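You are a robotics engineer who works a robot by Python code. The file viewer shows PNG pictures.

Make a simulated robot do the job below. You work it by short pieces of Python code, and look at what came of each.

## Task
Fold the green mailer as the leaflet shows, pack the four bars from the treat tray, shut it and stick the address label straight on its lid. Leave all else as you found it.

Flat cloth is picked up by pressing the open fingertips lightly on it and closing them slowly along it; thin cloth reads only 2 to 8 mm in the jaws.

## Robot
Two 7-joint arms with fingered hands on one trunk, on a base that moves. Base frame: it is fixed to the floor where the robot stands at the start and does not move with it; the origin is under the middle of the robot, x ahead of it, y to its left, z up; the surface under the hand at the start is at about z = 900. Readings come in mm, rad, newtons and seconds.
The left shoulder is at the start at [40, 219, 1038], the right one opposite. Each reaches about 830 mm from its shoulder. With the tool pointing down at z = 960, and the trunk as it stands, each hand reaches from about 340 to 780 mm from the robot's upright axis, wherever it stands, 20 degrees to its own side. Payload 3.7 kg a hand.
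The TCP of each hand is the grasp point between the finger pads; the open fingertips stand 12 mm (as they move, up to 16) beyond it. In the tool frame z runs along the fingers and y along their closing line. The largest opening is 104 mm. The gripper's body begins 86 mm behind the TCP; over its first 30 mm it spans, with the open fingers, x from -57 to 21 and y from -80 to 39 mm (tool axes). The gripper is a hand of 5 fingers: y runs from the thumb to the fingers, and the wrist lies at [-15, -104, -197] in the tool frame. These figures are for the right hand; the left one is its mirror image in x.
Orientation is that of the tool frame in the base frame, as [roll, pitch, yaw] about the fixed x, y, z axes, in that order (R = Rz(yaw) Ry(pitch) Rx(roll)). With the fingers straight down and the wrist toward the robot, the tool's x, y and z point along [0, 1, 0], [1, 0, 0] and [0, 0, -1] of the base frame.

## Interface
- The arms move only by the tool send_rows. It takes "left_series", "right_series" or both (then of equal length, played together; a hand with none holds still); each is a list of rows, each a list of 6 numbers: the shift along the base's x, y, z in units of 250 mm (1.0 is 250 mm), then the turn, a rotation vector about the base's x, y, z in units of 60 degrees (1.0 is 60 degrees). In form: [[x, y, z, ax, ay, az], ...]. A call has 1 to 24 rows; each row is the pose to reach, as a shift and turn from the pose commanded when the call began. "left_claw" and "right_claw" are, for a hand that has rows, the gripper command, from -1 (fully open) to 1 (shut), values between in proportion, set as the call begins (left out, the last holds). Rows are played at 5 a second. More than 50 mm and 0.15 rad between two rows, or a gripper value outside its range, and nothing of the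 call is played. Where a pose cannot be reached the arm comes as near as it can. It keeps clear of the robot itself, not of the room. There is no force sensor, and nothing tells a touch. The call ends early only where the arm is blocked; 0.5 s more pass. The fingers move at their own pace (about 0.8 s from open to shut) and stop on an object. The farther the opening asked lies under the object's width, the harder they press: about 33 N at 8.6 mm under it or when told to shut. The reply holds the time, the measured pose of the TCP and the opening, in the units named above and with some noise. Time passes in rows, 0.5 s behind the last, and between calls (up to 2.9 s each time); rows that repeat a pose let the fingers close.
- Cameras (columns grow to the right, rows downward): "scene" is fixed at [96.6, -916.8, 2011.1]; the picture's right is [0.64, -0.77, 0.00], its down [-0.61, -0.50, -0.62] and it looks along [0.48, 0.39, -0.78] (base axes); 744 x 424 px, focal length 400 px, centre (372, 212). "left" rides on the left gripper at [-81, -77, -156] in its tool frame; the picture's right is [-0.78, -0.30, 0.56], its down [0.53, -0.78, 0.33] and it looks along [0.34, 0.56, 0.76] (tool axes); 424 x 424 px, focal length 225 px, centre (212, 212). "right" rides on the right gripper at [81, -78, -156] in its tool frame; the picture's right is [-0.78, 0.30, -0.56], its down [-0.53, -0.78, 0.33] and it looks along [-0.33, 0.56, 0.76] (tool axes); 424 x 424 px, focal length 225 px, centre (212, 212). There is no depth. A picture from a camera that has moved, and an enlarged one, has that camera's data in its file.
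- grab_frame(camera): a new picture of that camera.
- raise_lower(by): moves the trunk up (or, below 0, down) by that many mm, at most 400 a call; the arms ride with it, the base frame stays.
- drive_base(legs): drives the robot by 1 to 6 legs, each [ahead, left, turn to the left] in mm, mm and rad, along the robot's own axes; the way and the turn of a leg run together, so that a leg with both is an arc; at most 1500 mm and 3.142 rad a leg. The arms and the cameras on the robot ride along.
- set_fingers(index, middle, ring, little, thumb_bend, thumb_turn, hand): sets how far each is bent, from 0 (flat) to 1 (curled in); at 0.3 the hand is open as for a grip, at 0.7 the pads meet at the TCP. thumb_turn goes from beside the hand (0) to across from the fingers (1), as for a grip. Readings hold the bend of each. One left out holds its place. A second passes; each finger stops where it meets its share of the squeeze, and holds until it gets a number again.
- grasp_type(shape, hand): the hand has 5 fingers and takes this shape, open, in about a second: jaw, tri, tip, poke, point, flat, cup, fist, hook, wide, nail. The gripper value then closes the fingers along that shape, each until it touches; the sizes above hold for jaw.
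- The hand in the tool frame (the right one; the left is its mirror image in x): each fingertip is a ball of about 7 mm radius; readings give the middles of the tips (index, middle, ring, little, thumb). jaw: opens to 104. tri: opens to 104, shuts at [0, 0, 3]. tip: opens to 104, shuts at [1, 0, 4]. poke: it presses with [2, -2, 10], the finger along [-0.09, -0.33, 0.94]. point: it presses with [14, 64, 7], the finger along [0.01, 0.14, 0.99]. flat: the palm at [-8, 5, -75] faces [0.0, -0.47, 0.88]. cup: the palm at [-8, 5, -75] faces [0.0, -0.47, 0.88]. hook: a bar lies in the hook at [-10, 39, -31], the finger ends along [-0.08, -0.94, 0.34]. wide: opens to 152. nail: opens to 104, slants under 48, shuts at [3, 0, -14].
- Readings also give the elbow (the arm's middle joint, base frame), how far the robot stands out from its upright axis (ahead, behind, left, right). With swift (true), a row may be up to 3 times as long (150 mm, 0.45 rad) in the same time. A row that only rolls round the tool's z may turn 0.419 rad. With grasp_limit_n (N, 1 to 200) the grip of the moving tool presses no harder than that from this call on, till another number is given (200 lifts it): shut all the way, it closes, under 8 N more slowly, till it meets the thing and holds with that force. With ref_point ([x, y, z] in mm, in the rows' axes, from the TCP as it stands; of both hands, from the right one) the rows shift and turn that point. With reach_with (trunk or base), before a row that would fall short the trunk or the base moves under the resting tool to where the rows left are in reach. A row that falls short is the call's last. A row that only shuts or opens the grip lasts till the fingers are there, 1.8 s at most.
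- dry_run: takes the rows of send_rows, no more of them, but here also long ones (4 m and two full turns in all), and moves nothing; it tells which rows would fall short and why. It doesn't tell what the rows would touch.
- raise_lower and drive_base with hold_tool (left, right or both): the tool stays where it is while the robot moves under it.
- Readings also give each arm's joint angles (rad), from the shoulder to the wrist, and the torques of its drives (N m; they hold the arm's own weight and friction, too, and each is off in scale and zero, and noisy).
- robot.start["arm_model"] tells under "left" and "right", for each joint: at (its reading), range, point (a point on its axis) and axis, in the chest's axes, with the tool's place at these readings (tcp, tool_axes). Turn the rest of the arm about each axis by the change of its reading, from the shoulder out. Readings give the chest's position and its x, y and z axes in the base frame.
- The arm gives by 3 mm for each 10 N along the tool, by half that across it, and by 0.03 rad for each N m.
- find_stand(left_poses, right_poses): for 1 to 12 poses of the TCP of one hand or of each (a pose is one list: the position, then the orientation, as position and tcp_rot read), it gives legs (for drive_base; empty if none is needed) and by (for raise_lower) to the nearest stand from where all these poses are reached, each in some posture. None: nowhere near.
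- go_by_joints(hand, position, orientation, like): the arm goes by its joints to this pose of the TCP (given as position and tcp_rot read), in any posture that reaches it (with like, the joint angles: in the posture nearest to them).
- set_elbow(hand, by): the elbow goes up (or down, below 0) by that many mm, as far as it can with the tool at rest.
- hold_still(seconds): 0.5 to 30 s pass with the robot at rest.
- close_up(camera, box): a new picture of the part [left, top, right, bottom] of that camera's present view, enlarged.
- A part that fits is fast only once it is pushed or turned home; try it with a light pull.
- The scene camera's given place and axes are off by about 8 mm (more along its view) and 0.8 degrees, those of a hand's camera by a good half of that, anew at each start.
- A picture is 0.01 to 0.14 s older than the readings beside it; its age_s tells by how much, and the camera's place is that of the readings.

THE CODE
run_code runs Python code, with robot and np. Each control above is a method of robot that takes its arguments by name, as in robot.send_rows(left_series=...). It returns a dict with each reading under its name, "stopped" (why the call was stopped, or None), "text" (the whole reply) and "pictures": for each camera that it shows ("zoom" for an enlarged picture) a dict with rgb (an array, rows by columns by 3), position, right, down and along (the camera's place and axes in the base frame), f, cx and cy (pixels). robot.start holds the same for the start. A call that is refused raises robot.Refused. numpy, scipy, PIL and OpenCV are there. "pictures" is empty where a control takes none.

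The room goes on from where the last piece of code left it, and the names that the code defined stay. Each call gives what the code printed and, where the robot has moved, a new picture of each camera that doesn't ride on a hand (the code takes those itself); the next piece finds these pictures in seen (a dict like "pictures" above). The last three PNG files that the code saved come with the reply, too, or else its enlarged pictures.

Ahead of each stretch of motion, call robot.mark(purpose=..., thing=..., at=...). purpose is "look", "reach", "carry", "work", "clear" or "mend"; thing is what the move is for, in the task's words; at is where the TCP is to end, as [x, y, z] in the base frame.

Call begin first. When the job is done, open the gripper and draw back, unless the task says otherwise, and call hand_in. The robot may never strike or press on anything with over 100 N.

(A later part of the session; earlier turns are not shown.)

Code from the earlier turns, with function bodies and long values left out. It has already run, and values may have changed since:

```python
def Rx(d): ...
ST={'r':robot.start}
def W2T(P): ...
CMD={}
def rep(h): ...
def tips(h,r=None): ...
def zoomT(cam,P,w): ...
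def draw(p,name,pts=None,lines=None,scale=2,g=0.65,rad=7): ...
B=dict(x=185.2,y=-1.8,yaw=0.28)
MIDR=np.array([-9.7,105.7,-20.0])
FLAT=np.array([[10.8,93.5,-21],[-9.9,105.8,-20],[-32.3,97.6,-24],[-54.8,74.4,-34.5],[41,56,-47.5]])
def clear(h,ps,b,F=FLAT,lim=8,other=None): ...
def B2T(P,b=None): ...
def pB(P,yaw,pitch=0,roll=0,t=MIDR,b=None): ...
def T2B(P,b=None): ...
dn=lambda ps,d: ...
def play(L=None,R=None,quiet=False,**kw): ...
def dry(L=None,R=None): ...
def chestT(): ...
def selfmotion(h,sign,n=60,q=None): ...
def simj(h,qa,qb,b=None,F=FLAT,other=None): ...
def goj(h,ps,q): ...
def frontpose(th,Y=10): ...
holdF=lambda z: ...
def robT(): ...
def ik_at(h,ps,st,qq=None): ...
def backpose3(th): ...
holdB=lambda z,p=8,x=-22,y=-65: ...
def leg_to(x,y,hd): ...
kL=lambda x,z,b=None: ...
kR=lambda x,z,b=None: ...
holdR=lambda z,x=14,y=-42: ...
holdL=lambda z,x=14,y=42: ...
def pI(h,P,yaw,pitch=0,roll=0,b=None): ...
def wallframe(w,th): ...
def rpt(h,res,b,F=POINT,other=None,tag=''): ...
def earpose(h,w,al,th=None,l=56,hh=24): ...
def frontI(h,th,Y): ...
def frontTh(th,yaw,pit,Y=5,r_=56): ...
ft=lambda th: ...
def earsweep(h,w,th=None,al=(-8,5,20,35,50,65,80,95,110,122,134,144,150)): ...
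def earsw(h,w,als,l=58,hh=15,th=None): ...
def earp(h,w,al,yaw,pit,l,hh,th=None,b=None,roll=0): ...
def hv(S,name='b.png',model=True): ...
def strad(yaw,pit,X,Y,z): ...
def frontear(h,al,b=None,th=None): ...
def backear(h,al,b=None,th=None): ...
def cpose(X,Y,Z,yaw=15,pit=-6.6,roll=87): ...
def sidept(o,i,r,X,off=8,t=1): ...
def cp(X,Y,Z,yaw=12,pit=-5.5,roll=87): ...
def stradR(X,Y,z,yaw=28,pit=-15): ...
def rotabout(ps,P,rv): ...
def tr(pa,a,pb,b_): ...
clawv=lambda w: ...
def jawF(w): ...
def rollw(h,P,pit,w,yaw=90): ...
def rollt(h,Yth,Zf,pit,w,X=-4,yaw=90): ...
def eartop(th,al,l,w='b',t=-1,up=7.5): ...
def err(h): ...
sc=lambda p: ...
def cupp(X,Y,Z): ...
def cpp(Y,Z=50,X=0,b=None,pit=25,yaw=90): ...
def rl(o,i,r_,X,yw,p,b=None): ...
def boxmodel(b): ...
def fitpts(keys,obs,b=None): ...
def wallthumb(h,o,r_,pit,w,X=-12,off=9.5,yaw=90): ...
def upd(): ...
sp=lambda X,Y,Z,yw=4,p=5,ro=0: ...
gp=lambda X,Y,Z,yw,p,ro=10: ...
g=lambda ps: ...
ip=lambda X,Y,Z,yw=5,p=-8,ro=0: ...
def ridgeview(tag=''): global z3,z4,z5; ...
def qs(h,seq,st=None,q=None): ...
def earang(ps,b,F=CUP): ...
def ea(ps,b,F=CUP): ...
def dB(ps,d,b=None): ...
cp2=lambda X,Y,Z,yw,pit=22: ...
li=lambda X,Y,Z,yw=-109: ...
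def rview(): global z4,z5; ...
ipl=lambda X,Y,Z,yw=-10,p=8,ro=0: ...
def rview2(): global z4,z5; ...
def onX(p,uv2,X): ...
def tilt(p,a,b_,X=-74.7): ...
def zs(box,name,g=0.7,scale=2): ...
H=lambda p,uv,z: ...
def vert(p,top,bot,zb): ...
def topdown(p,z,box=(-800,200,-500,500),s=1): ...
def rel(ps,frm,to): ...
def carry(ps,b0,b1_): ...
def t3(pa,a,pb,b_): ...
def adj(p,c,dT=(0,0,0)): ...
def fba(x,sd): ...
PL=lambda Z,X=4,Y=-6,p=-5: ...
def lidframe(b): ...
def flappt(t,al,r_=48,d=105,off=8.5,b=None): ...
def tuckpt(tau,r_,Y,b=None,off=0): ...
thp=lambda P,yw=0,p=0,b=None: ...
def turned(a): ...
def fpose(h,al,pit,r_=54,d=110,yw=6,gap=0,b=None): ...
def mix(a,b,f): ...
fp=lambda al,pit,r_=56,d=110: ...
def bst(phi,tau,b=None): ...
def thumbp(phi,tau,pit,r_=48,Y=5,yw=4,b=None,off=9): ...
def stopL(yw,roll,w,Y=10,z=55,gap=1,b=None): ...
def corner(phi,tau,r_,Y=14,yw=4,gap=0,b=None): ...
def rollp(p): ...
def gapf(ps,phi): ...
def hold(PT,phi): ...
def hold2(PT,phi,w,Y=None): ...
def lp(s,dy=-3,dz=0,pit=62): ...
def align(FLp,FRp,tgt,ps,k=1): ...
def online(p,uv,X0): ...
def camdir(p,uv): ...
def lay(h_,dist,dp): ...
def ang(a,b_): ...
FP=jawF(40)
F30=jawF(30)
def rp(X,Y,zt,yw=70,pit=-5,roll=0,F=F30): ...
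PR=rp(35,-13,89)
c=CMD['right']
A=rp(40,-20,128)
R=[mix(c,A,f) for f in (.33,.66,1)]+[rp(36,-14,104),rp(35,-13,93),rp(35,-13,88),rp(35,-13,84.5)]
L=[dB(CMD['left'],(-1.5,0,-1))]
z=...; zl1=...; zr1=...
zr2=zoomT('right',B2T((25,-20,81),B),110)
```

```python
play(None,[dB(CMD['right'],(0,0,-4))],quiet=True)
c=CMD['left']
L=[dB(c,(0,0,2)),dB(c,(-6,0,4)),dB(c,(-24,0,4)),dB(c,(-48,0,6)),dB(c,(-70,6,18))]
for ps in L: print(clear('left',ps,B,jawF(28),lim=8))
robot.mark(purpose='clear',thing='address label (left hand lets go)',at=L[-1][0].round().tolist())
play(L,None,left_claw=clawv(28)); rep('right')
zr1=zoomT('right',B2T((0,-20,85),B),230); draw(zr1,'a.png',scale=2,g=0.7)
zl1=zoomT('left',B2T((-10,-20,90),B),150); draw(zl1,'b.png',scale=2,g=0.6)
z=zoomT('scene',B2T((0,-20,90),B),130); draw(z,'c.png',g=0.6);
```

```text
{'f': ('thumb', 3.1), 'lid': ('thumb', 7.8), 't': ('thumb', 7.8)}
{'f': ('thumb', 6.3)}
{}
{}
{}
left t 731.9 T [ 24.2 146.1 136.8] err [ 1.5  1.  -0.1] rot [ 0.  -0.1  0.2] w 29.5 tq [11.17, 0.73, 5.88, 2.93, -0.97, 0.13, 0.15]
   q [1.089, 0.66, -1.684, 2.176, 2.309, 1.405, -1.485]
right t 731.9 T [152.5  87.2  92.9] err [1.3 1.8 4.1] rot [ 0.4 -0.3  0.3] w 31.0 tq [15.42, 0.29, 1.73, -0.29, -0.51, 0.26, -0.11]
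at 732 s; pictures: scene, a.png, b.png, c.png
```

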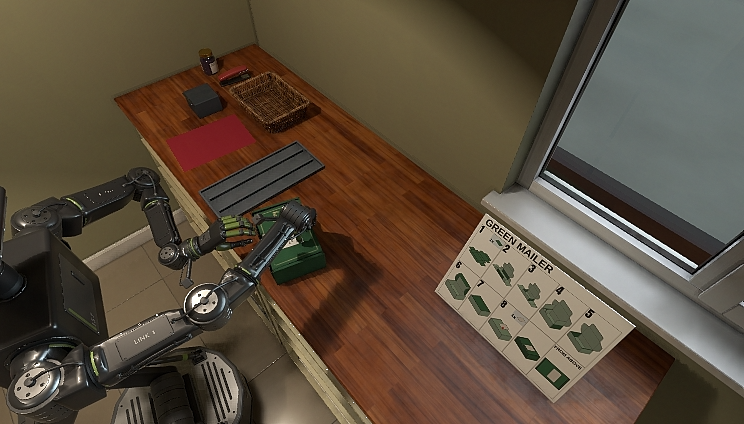

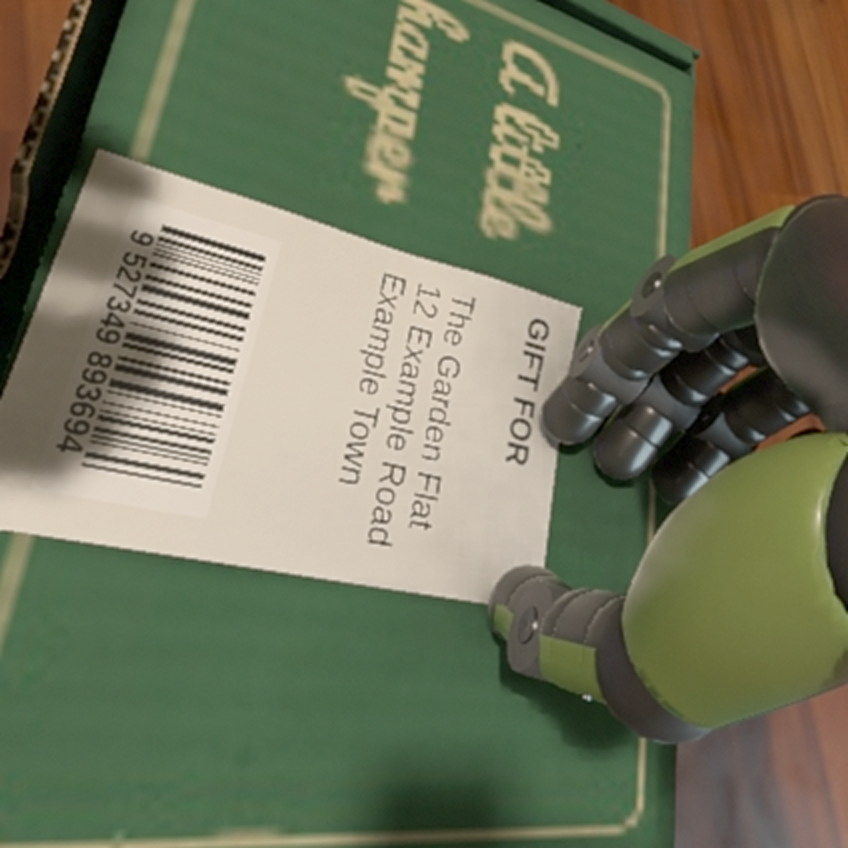

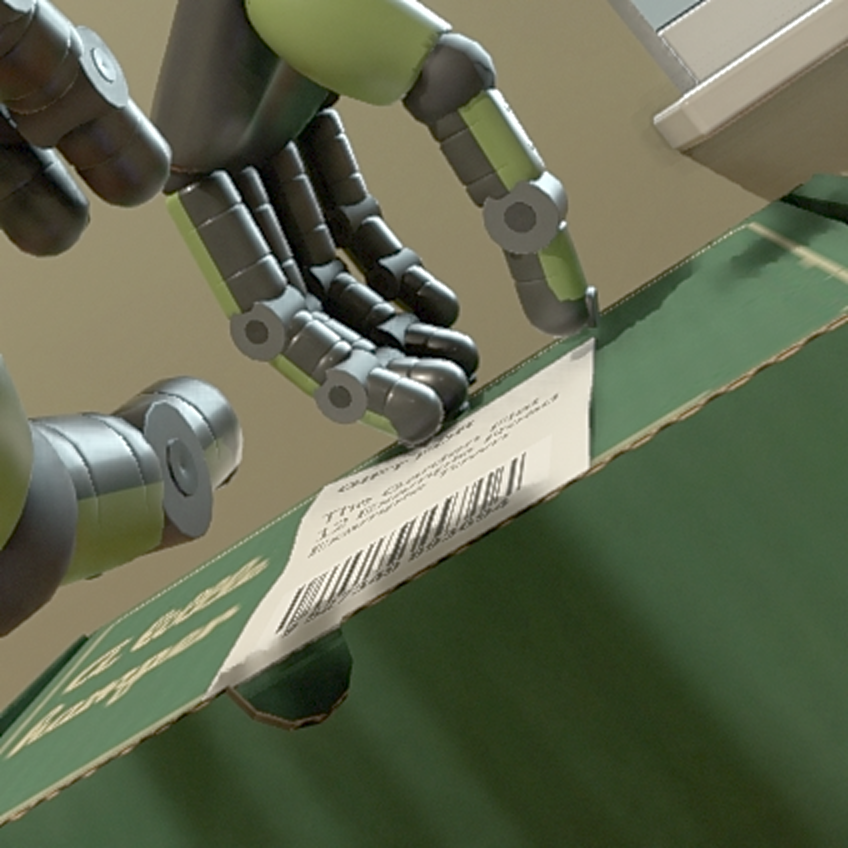

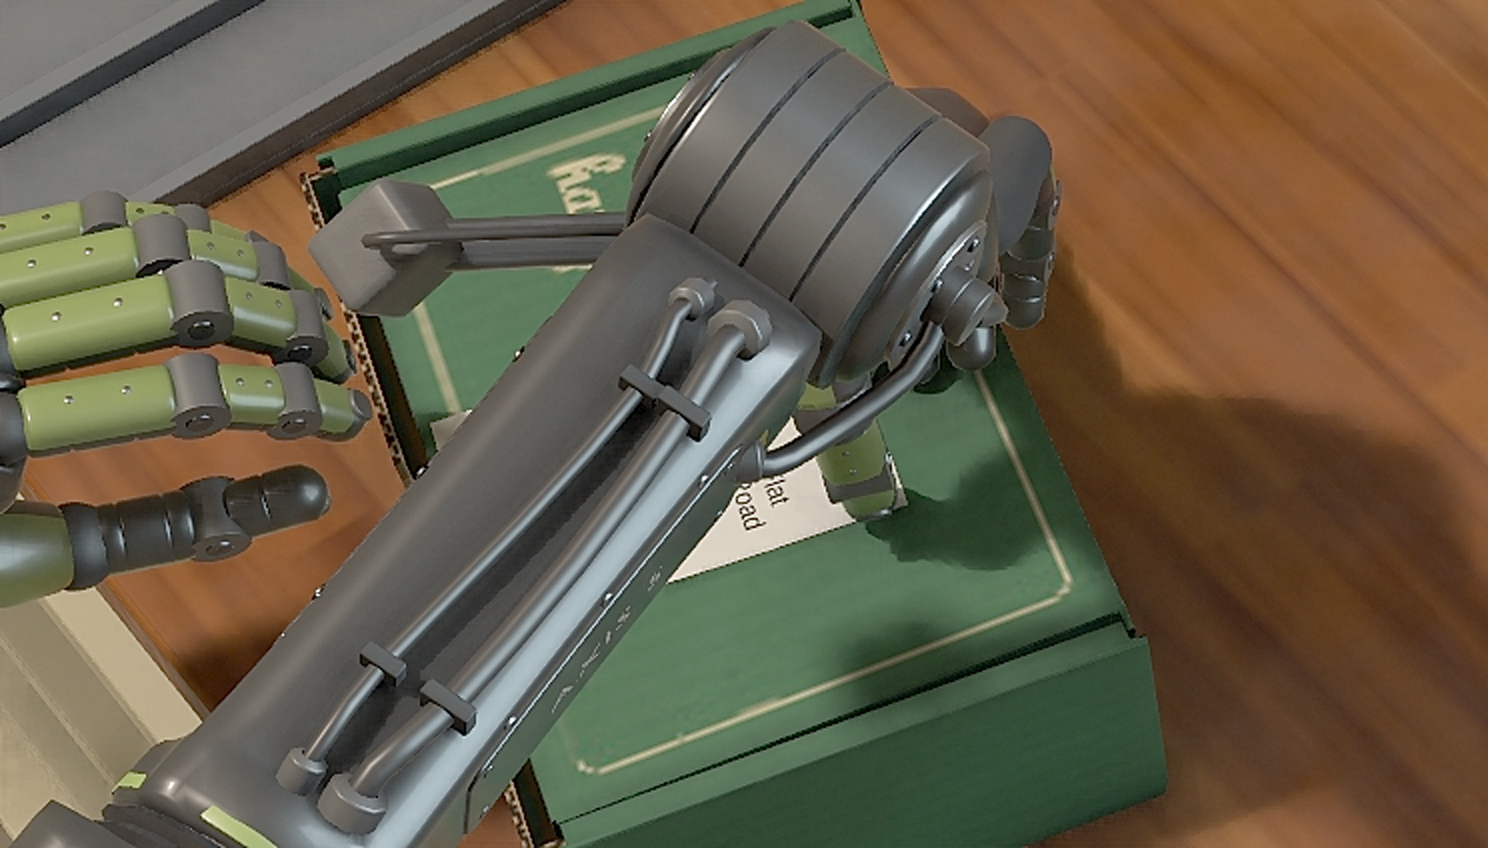

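```python
zr2=zoomT('right',B2T((-30,-20,80),B),260); draw(zr2,'a.png',scale=3,g=0.7)
def Hl(p,uv):
    P=T2B(H(p,uv,80),B)
    for _ in range(3): P=T2B(H(p,uv,81.3-(77-P[0])*0.026),B)
    return P
for nm,uv in [('FL',(582,308)),('NL',(97,150)),('R1',(0,530)),('R2',(490,603)),('FE',(546,560)),('NE',(0,400)),('bord back',(667,110)),('bord back',(640,800)),('bord front',(186,0)),('bord front',(140,158)),('bord front',(20,545)),('lid edge',(130,0)),('lid edge',(88,150))]: print(nm,Hl(zr1,uv).round(1))
print(T2B(tips('right'),B).round(1))
zl2=zoomT('left',B2T((20,-15,83),B),70); draw(zl2,'b.png',scale=2,g=0.6);
```

```text
FL [41.4 21.5 80.4]
NL [-75.4  24.   77.3]
R1 [-71.7 -52.3  77.4]
R2 [ 23.4 -55.9  79.9]
FE [ 36.8 -44.9  80.3]
NE [-77.7 -29.9  77.3]
bord back [66.6 96.2 81. ]
bord back [ 66.8 -95.8  81. ]
bord front [-68.   67.1  77.5]
bord front [-67.6  25.2  77.5]
bord front [-68.1 -54.4  77.5]
lid edge [-78.2  61.5  77.3]
lid edge [-76.9  23.4  77.3]
[[ 35.6 -10.8  87.1]
 [ 52.4 -16.5  87. ]
 [ 66.4 -22.1  91.1]
 [ 82.4 -22.7 102.3]
 [ 25.3 -55.7  91.1]]
at 732 s; pictures: a.png, b.png
```

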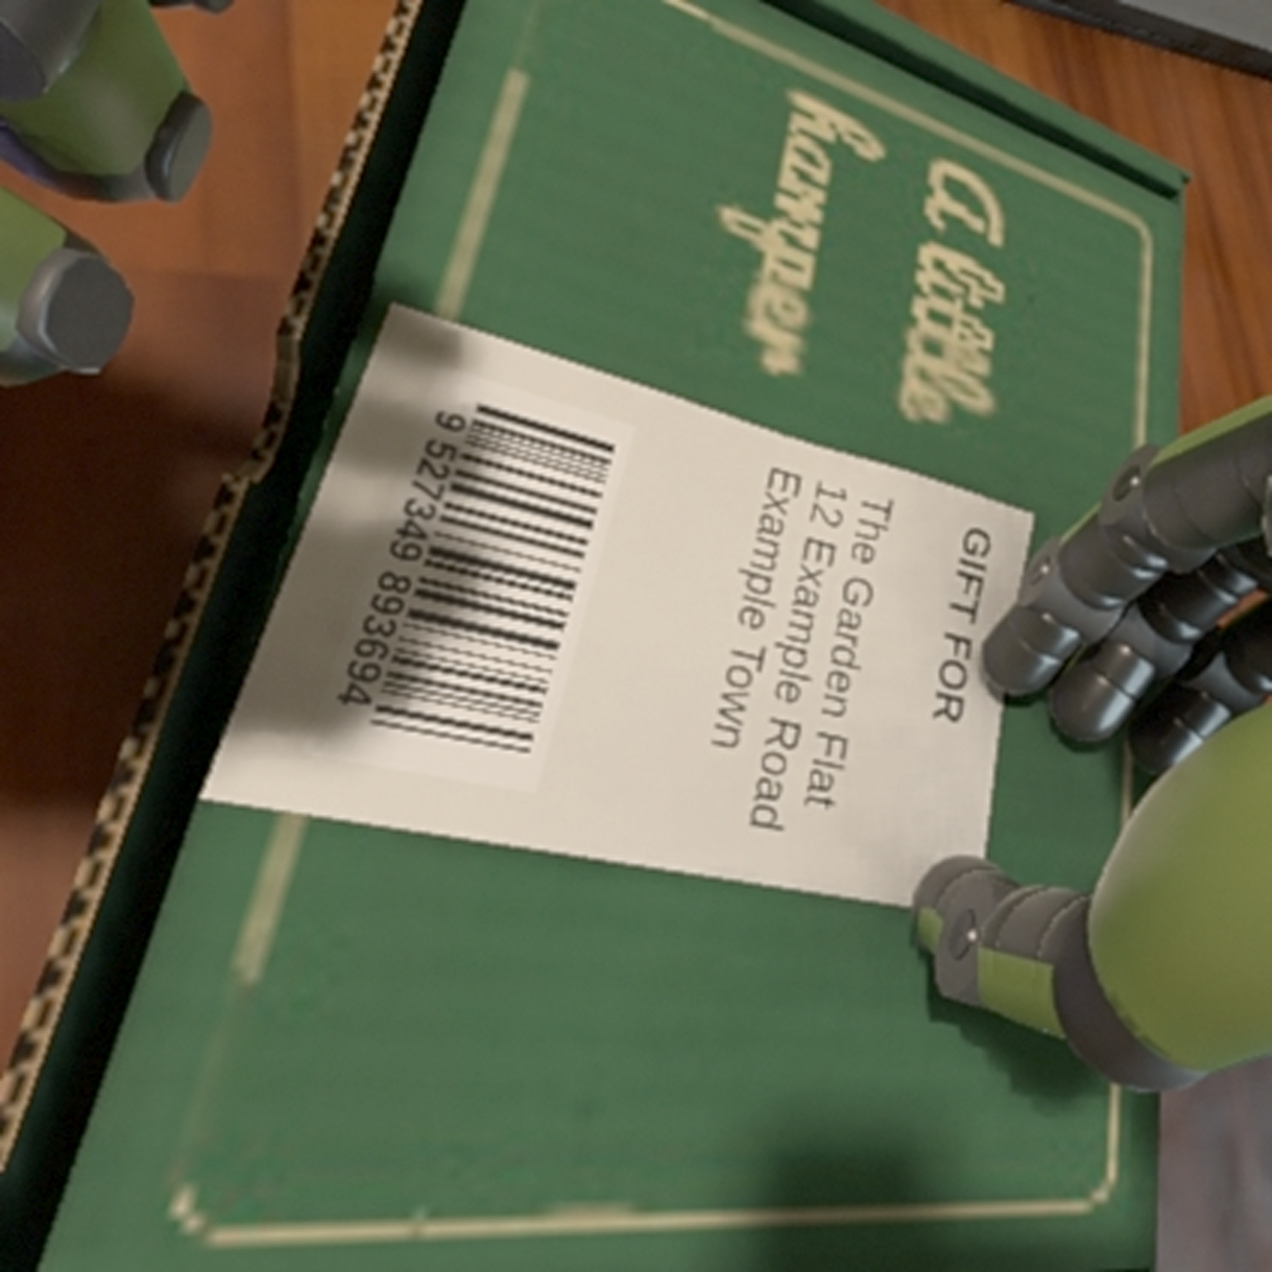

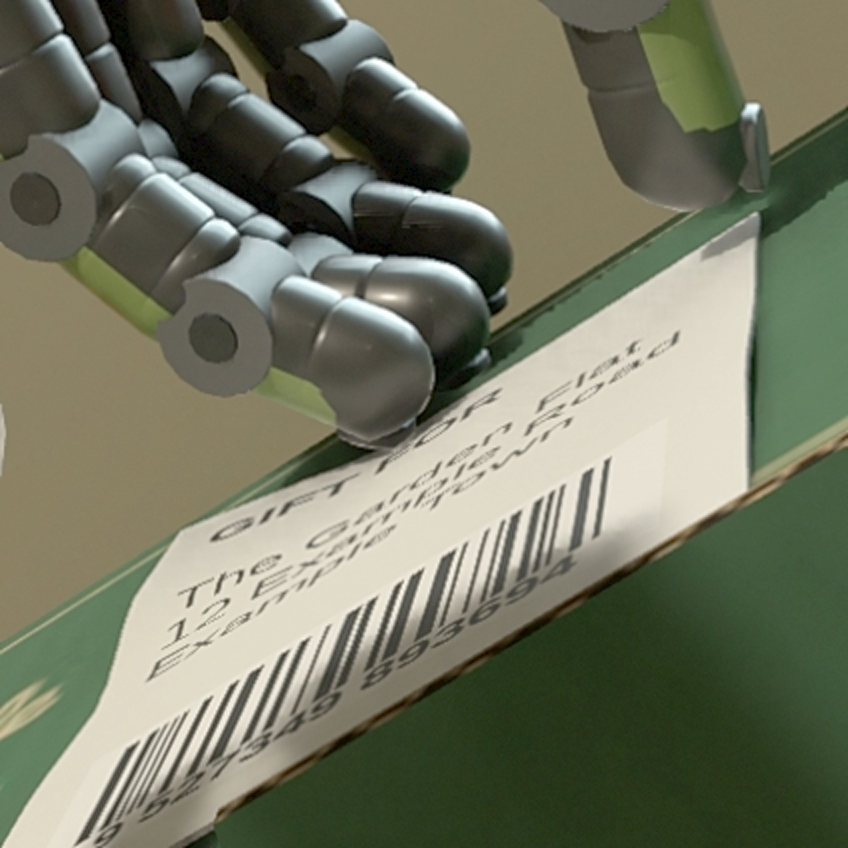

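```python
print(FLAT.round(1),MIDR)
lidz=lambda X:81.3-(77-X)*0.026
def fl(X,Y,dz,yw,pit,roll): return pB((X,Y,lidz(X)+7+dz),yw,pit,roll,FLAT[1])
for yw,pit,roll in [(70,5,0),(60,5,0),(60,10,0),(45,10,0),(45,10,5),(45,10,-5),(20,10,0)]:
    ps=fl(18,-17,0,yw,pit,roll); Tt=T2B(W2T(FLAT@ps[1].T+ps[0]),B); Tt[:,2]-=lidz(Tt[:,0])+7
    print(yw,pit,roll,Tt.round(1).tolist(),clear('right',ps,B,FLAT,lim=4,other=(CMD['left'],jawF(28))),qs('right',[ps]))
```

```text
[[ 10.8  93.5 -21. ]
 [ -9.9 105.8 -20. ]
 [-32.3  97.6 -24. ]
 [-54.8  74.4 -34.5]
 [ 41.   56.  -47.5]] [ -9.7 105.7 -20. ]
70 5 0 [[-5.7, -21.5, 0.5], [18.0, -17.0, -0.0], [36.1, -32.7, 2.8], [49.1, -62.9, 10.9], [-47.6, -48.5, 24.8]] {'lid': ('middle', 0.5)} [([1.37, 0.52, -1.35, 1.33, 1.66, -0.96, -0.43], np.float64(0.1))]
60 5 0 [[-6.1, -17.3, 0.6], [18.0, -17.0, -0.0], [33.1, -35.6, 2.9], [40.6, -67.6, 11.1], [-52.1, -36.6, 24.9]] {'lid': ('middle', 0.5)} [([1.41, 0.56, -1.45, 1.5, 1.46, -0.86, -0.04], np.float64(0.0))]
60 10 0 [[-6.1, -17.3, -0.5], [18.0, -17.0, -0.0], [33.0, -35.8, 2.1], [40.2, -68.4, 8.3], [-53.0, -38.2, 20.3]] {'lid': ('index', -0.1)} [([1.35, 0.6, -1.43, 1.54, 1.43, -0.76, -0.05], np.float64(0.0))]
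45 10 0 [[-5.3, -11.1, -0.5], [18.0, -17.0, -0.0], [27.6, -39.0, 2.3], [26.1, -72.4, 8.6], [-56.0, -19.1, 20.4]] {'lid': ('index', -0.1)} [([1.43, 0.58, -1.56, 1.72, 0.99, -0.8, 0.64], np.float64(0.1))]
45 10 5 [[-5.4, -11.4, 1.2], [18.0, -17.0, -0.0], [28.1, -39.0, 0.3], [27.4, -72.7, 4.7], [-54.7, -21.4, 24.6]] {'lid': ('middle', 0.5)} [([1.4, 0.6, -1.53, 1.69, 1.11, -0.76, 0.56], np.float64(0.0))]
45 10 -5 [[-5.1, -10.8, -2.3], [18.0, -17.0, -0.0], [27.1, -39.0, 4.2], [24.6, -71.9, 12.5], [-57.0, -16.9, 15.9]] {'lid': ('index', -1.9)} [([1.44, 0.56, -1.59, 1.75, 0.88, -0.86, 0.71], np.float64(0.0))]
20 10 0 [[-0.6, -1.8, -0.7], [18.0, -17.0, -0.0], [17.4, -41.0, 2.5], [1.9, -70.6, 9.2], [-50.0, 12.4, 20.2]] {'lid': ('index', -0.2), 'other': ('cam', 'palm', -7.4)} [([1.47, 0.37, -1.64, 1.79, 0.66, -1.22, 1.35], np.float64(0.0))]
at 732 s; pictures: none, as the robot has not moved
```

```python
def fl(X,Y,dz,yw=60,pit=8,roll=0): return pB((X,Y,lidz(X)+7+dz),yw,pit,roll,FLAT[1])
c=CMD['right']; Hv=fl(20,-17,58)
R=[dn(c,(0,0,16))]; R+=[mix(R[0],Hv,f) for f in (.33,.66,1)]
for ps in R: print(T2B(W2T(ps[0]),B).round(),clear('right',ps,B,F30,lim=12,other=(CMD['left'],jawF(28))))
print(clear('right',Hv,B,jawF(80),lim=12,other=(CMD['left'],jawF(28))))
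if dry(None,R):
    robot.mark(purpose='mend',thing='address label (slide it back to its place)',at=fl(20,-17,0)[0].round().tolist())
    play(None,R,quiet=True)
    ST['r']=robot.grasp_type(shape='flat',hand='right')
    play(None,[fl(20,-17,30),fl(20,-17,10),fl(20,-17,4)])
    Tt=T2B(tips('right'),B); Tt[:,2]-=lidz(Tt[:,0])+7; print(Tt.round(1))
    zr1=zoomT('right',B2T((-15,-17,80),B),170); draw(zr1,'a.png',scale=2,g=0.7)
    zl2=zoomT('left',B2T((0,-17,83),B),110); draw(zl2,'b.png',scale=2,g=0.6)
```

```text
[ 33. -35. 105.] {'lid': ('middle', 8.9)}
[  9. -56. 107.] {}
[-15. -78. 108.] {}
[ -40. -100.  110.] {}
{}
every row is in reach
right t 736.4 T [63.2 43.2 56.4] err [ 0.9 -0.8  0.1] rot [ 0.  -0.  -0.1] w 0.0 tq [16.27, 0.11, 8.3, 0.77, 0.01, 0.97, 0.0]
   q [1.415, 0.595, -1.471, 1.538, 1.464, -0.791, -0.035]
[[ -2.8 -15.2   7.7]
 [ 21.7 -17.4   3.8]
 [ 36.4 -36.4   7. ]
 [ 42.9 -68.9  12.8]
 [-48.9 -39.2  25.2]]
at 736 s; pictures: scene, a.png, b.png
```

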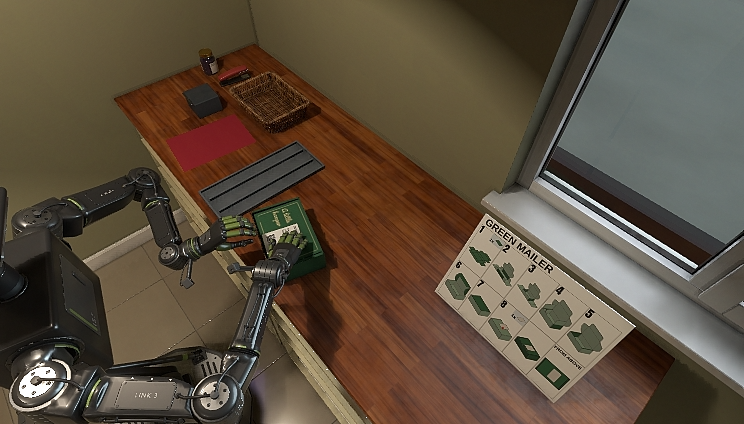

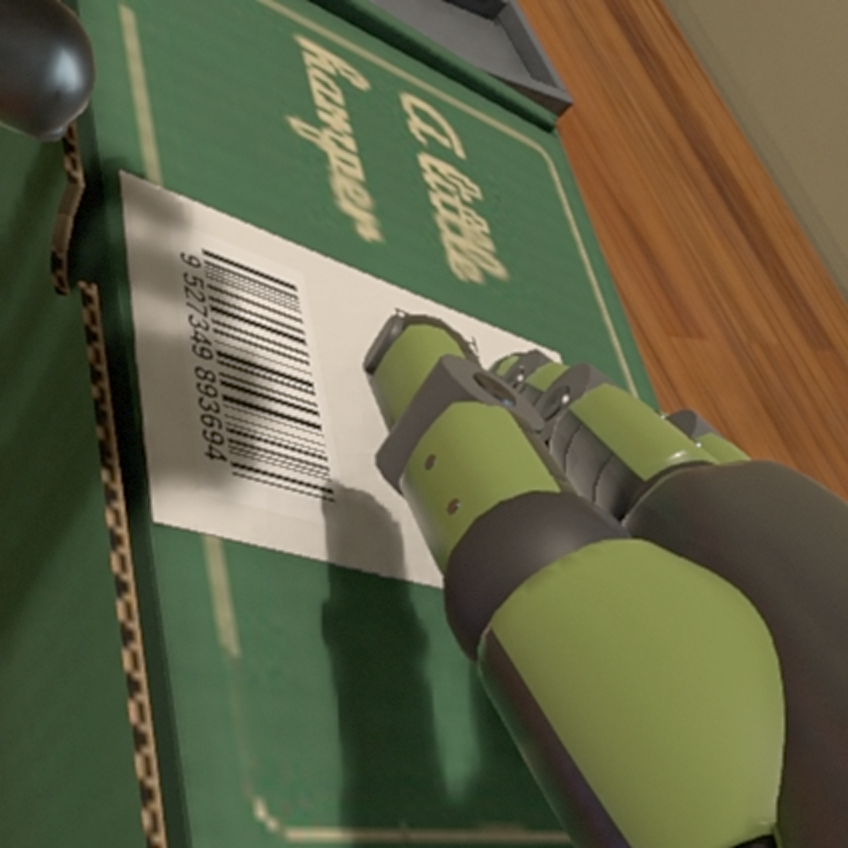

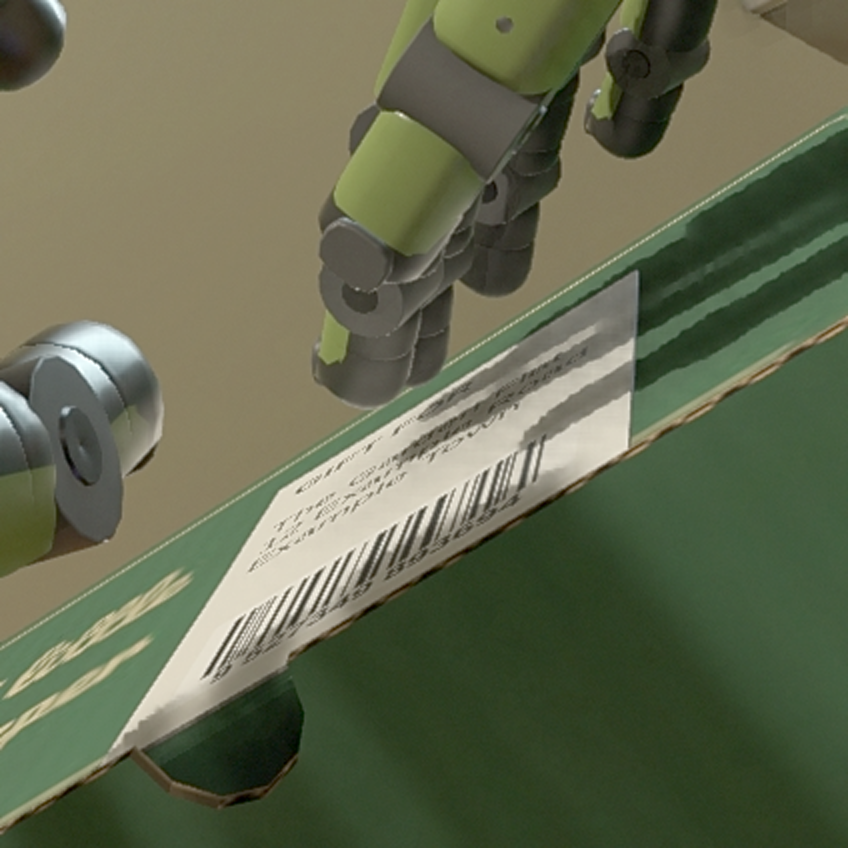

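```python
for nm,uv in [('NL',(120,170)),('NR',(154,522)),('FL',(558,354)),('R2',(443,589)),('bf1',(127,10)),('bf2',(213,540)),('bb1',(555,175)),('bb2',(633,398))]: print(nm,Hl(zr1,uv).round(1))
for nm,uv in [('FL',(279,491)),('FR',(638,271))]: print('left',nm,online(zl2,uv,39))
print('FL',T2B(t3(zr1,(558,354),zl2,(279,491))[0],B).round(1))
Tt=T2B(tips('right'),B)
for i,uv in [(0,(372,407)),(1,(428,385))]: print(i,online(zl2,uv,Tt[i][0]),Tt[i].round(1),lidz(Tt[i][0]))
z=zoomT('scene',B2T((0,-20,80),B),110); draw(z,'c.png',g=0.6);
```

```text
NL [-75.5  23.   77.3]
NR [-78.4 -52.3  77.3]
FL [38.9 19.7 80.3]
R2 [-20.2 -54.6  78.8]
bf1 [-68.5  71.1  77.5]
bf2 [-68.3 -53.5  77.5]
bb1 [65.4 92.3 81. ]
bb2 [64.5 14.3 81. ]
left FL [39.  20.7 81.7]
left FR [ 39.  -54.9  81.1]
FL [38.4 19.9 81.1]
0 [ -2.8 -12.2  89.6] [ -2.8 -15.2  94. ] 79.22614254206198
1 [ 21.7 -16.7  85.3] [ 21.7 -17.4  90.7] 79.8628361598452
at 736 s; pictures: c.png
```

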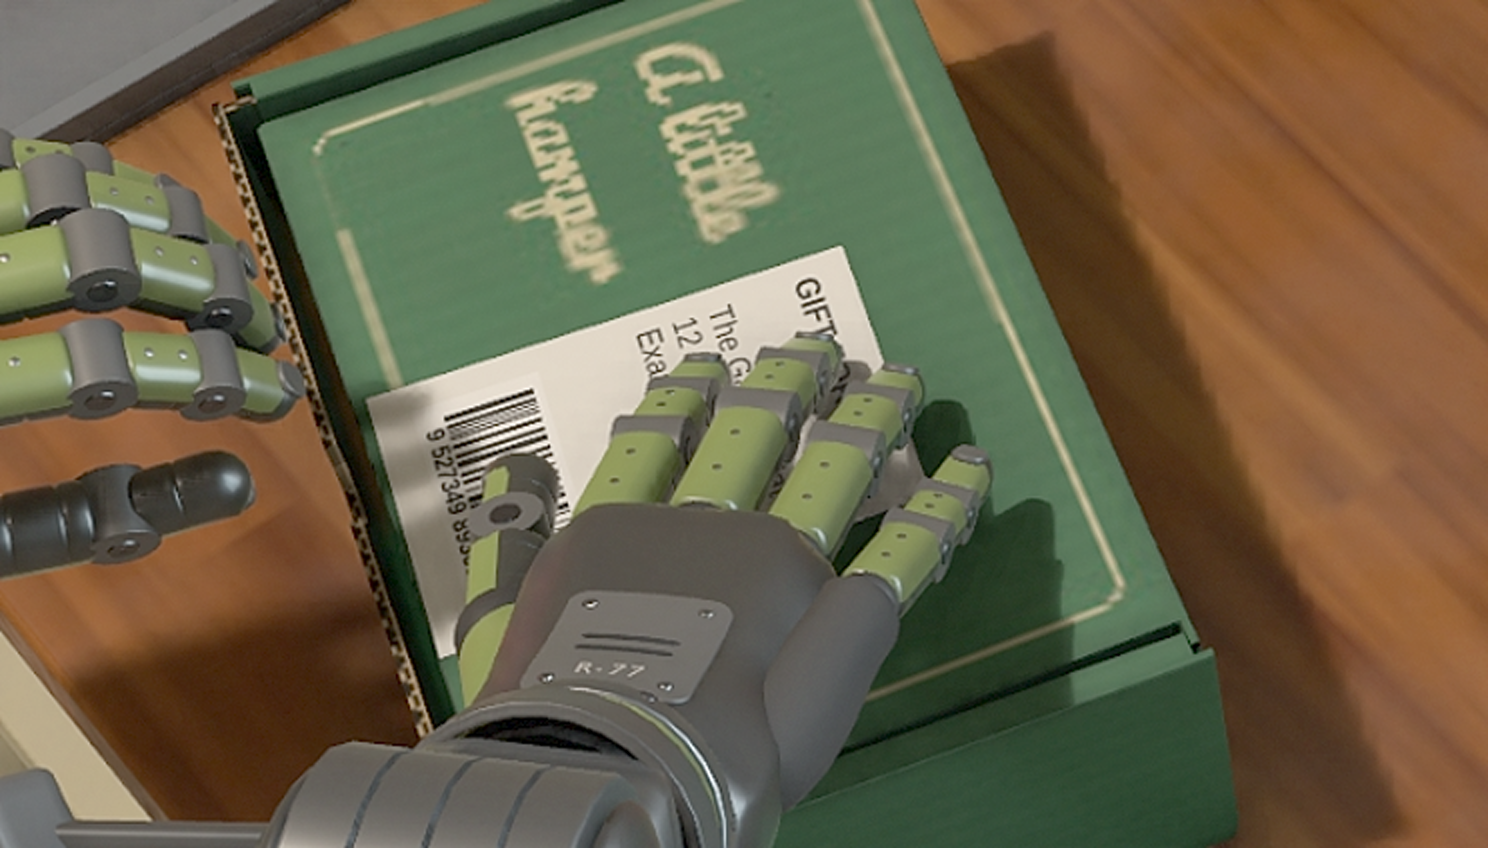

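```python
c=CMD['right']; D0=dB(c,(0,0,-6)); cp=B2T((21.5,-17,81),B)
def drag(f,dz=0): return dB(rotabout(D0,cp,(0,0,1.9*f)),(18.6*f,-1.2*f,0.48*f+dz))
robot.mark(purpose='mend',thing='address label (slide it back to its place)',at=drag(1)[0].round().tolist())
play(None,[dB(c,(0,0,-4)),D0,drag(.25),drag(.55)])
Tt=T2B(tips('right'),B); Tt[:,2]-=lidz(Tt[:,0])+7; print(Tt.round(1))
zr1=zoomT('right',B2T((-15,-17,80),B),170); draw(zr1,'a.png',scale=2,g=0.7)
zl2=zoomT('left',B2T((0,-17,83),B),110); draw(zl2,'b.png',scale=2,g=0.6)
z=zoomT('scene',B2T((0,-20,80),B),110); draw(z,'c.png',g=0.6);
```

```text
right t 737.7 T [73.  39.  51.5] err [-0.   0.2  0.9] rot [ 0.2 -0.2 -0. ] w 0.0 tq [16.71, 0.68, 7.6, 0.38, -0.1, 0.81, 0.12]
   q [1.396, 0.572, -1.452, 1.468, 1.515, -0.791, -0.133]
[[  6.1 -15.7   3. ]
 [ 30.9 -17.5  -2.6]
 [ 45.6 -36.2   2.2]
 [ 52.8 -68.6   7.9]
 [-39.6 -40.7  20.3]]
at 738 s; pictures: scene, a.png, b.png, c.png
```

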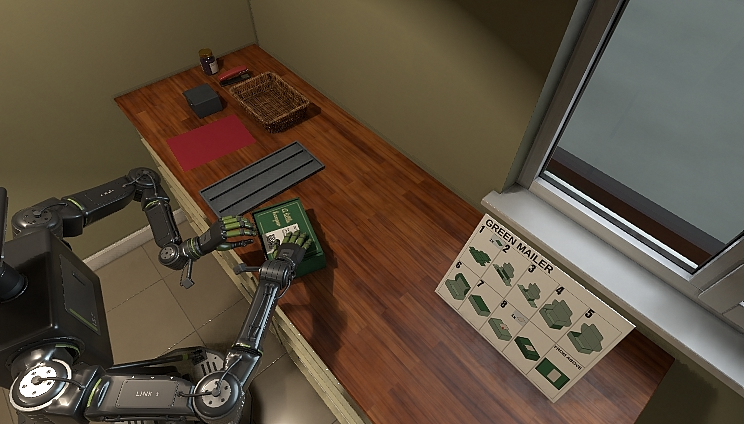

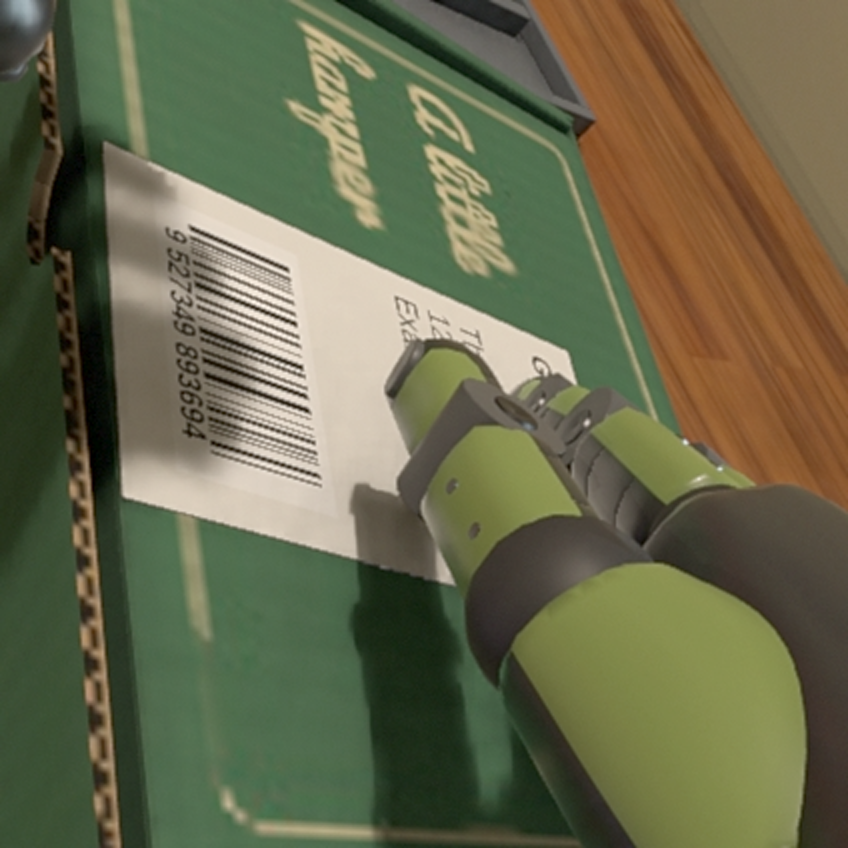

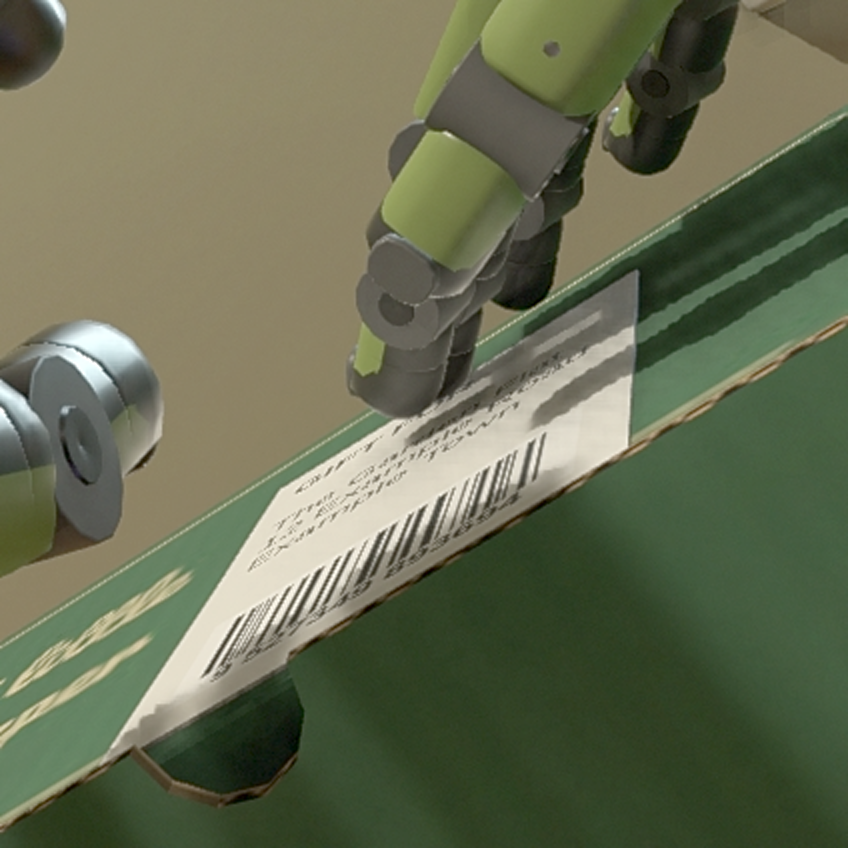

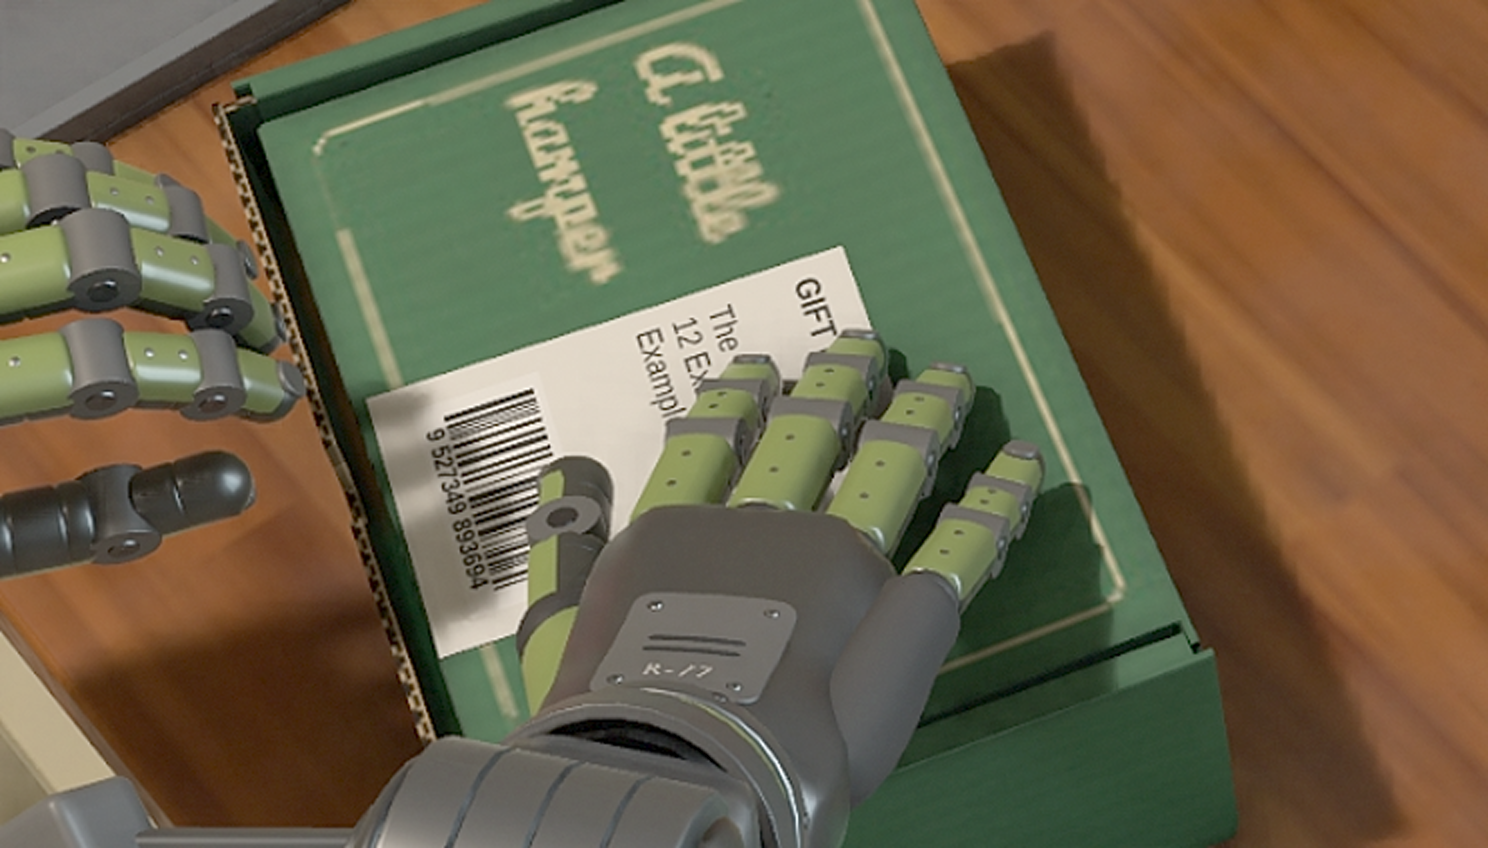

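```python
Pm=tips('right')[1]
zl3=zoomT('left',Pm-[0,0,4],45); 
G=[B2T((x,y,lidz(x)+0.5),B) for x,y in [(31,-5),(31,-35)]]
draw(zl3,'a.png',lines=[np.array(G)],pts=[Pm],scale=2,g=0.6); draw(zl3,'b.png',scale=2,g=0.5)
print(online(zl2,(455,398),31),online(zl2,(410,416),6))
```

```text
[ 31.  -17.5  80.1] [  6.  -14.5  84.4]
at 738 s; pictures: a.png, b.png
```

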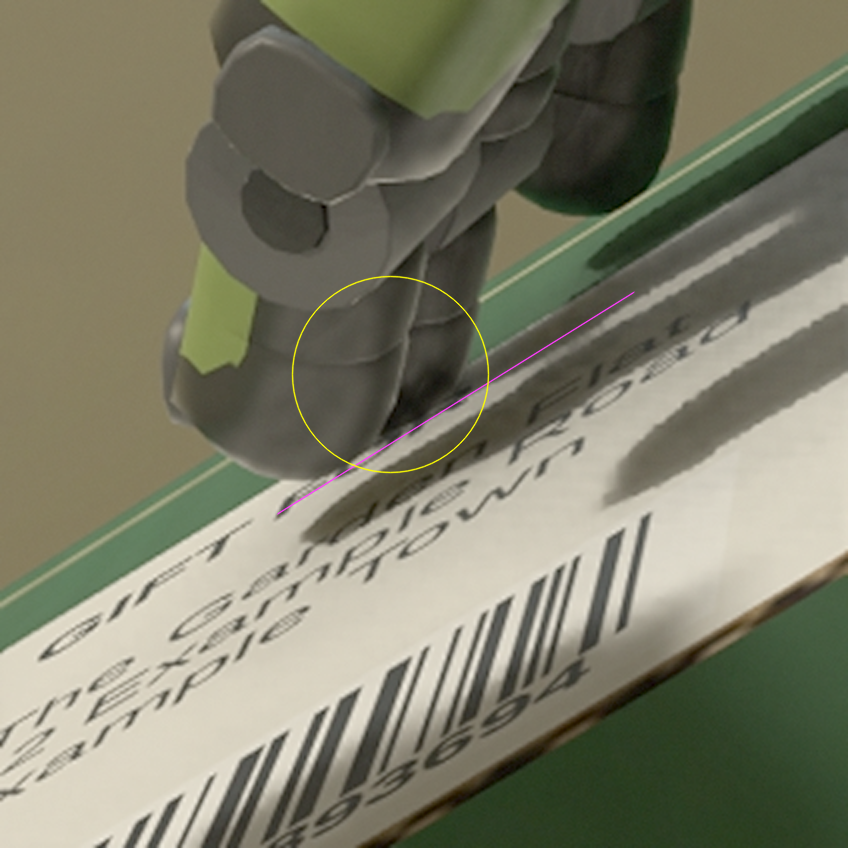

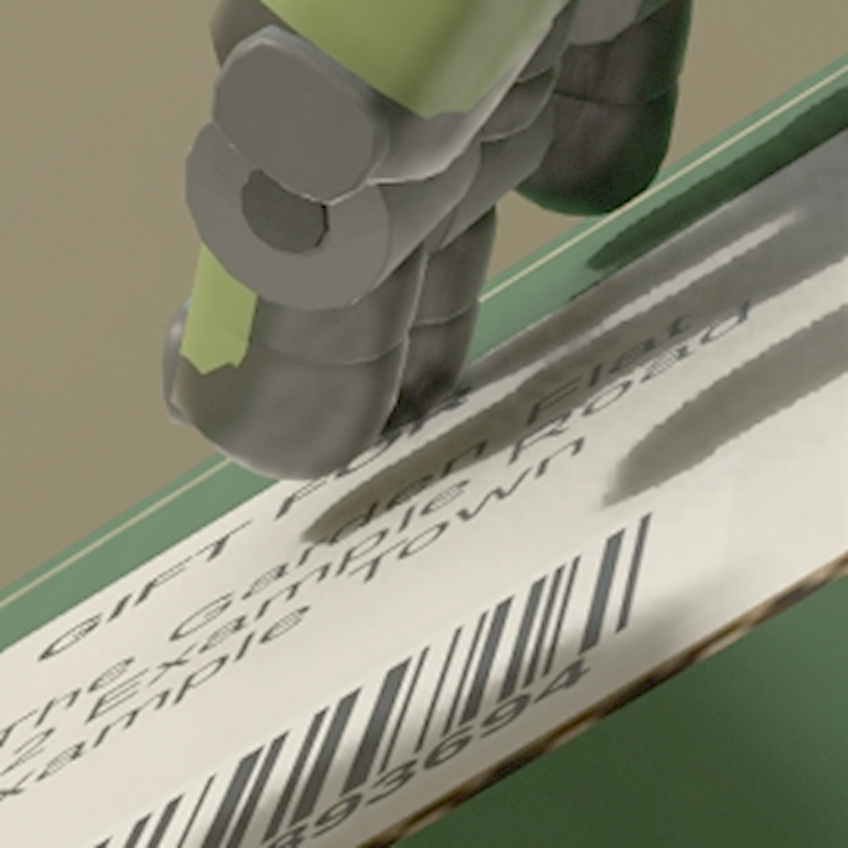

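```python
c=CMD['right']; D1=dB(D0,(-8,0,-2.3)); cp=B2T((13.5,-17,81),B)
def drag(f,dz=0): return dB(rotabout(D1,cp,(0,0,1.9*f)),(18.6*f,-1.2*f,0.48*f+dz))
play(None,[dB(c,(-4,0,5)),drag(0,6),drag(0,2),drag(0),drag(.15),drag(.35),drag(.55)])
Tt=T2B(tips('right'),B); Tt[:,2]-=lidz(Tt[:,0])+7; print(Tt.round(1))
zr1=zoomT('right',B2T((-15,-17,80),B),170); draw(zr1,'a.png',scale=2,g=0.7)
zl2=zoomT('left',B2T((0,-17,83),B),110); draw(zl2,'b.png',scale=2,g=0.6)
z=zoomT('scene',B2T((0,-20,80),B),110); draw(z,'c.png',g=0.6);
```

```text
right t 739.6 T [66.  40.9 49.8] err [ 0.6 -0.2  1.5] rot [ 0.3 -0.3  0.1] w 0.0 tq [16.58, 0.66, 7.04, 0.47, -0.14, 0.56, 0.21]
   q [1.408, 0.592, -1.48, 1.508, 1.508, -0.77, -0.103]
[[ -1.5 -15.9   1.7]
 [ 22.6 -17.3  -1.9]
 [ 38.1 -36.3   0.9]
 [ 45.5 -68.3   8.6]
 [-47.1 -41.1  18.9]]
at 740 s; pictures: scene, a.png, b.png, c.png
```

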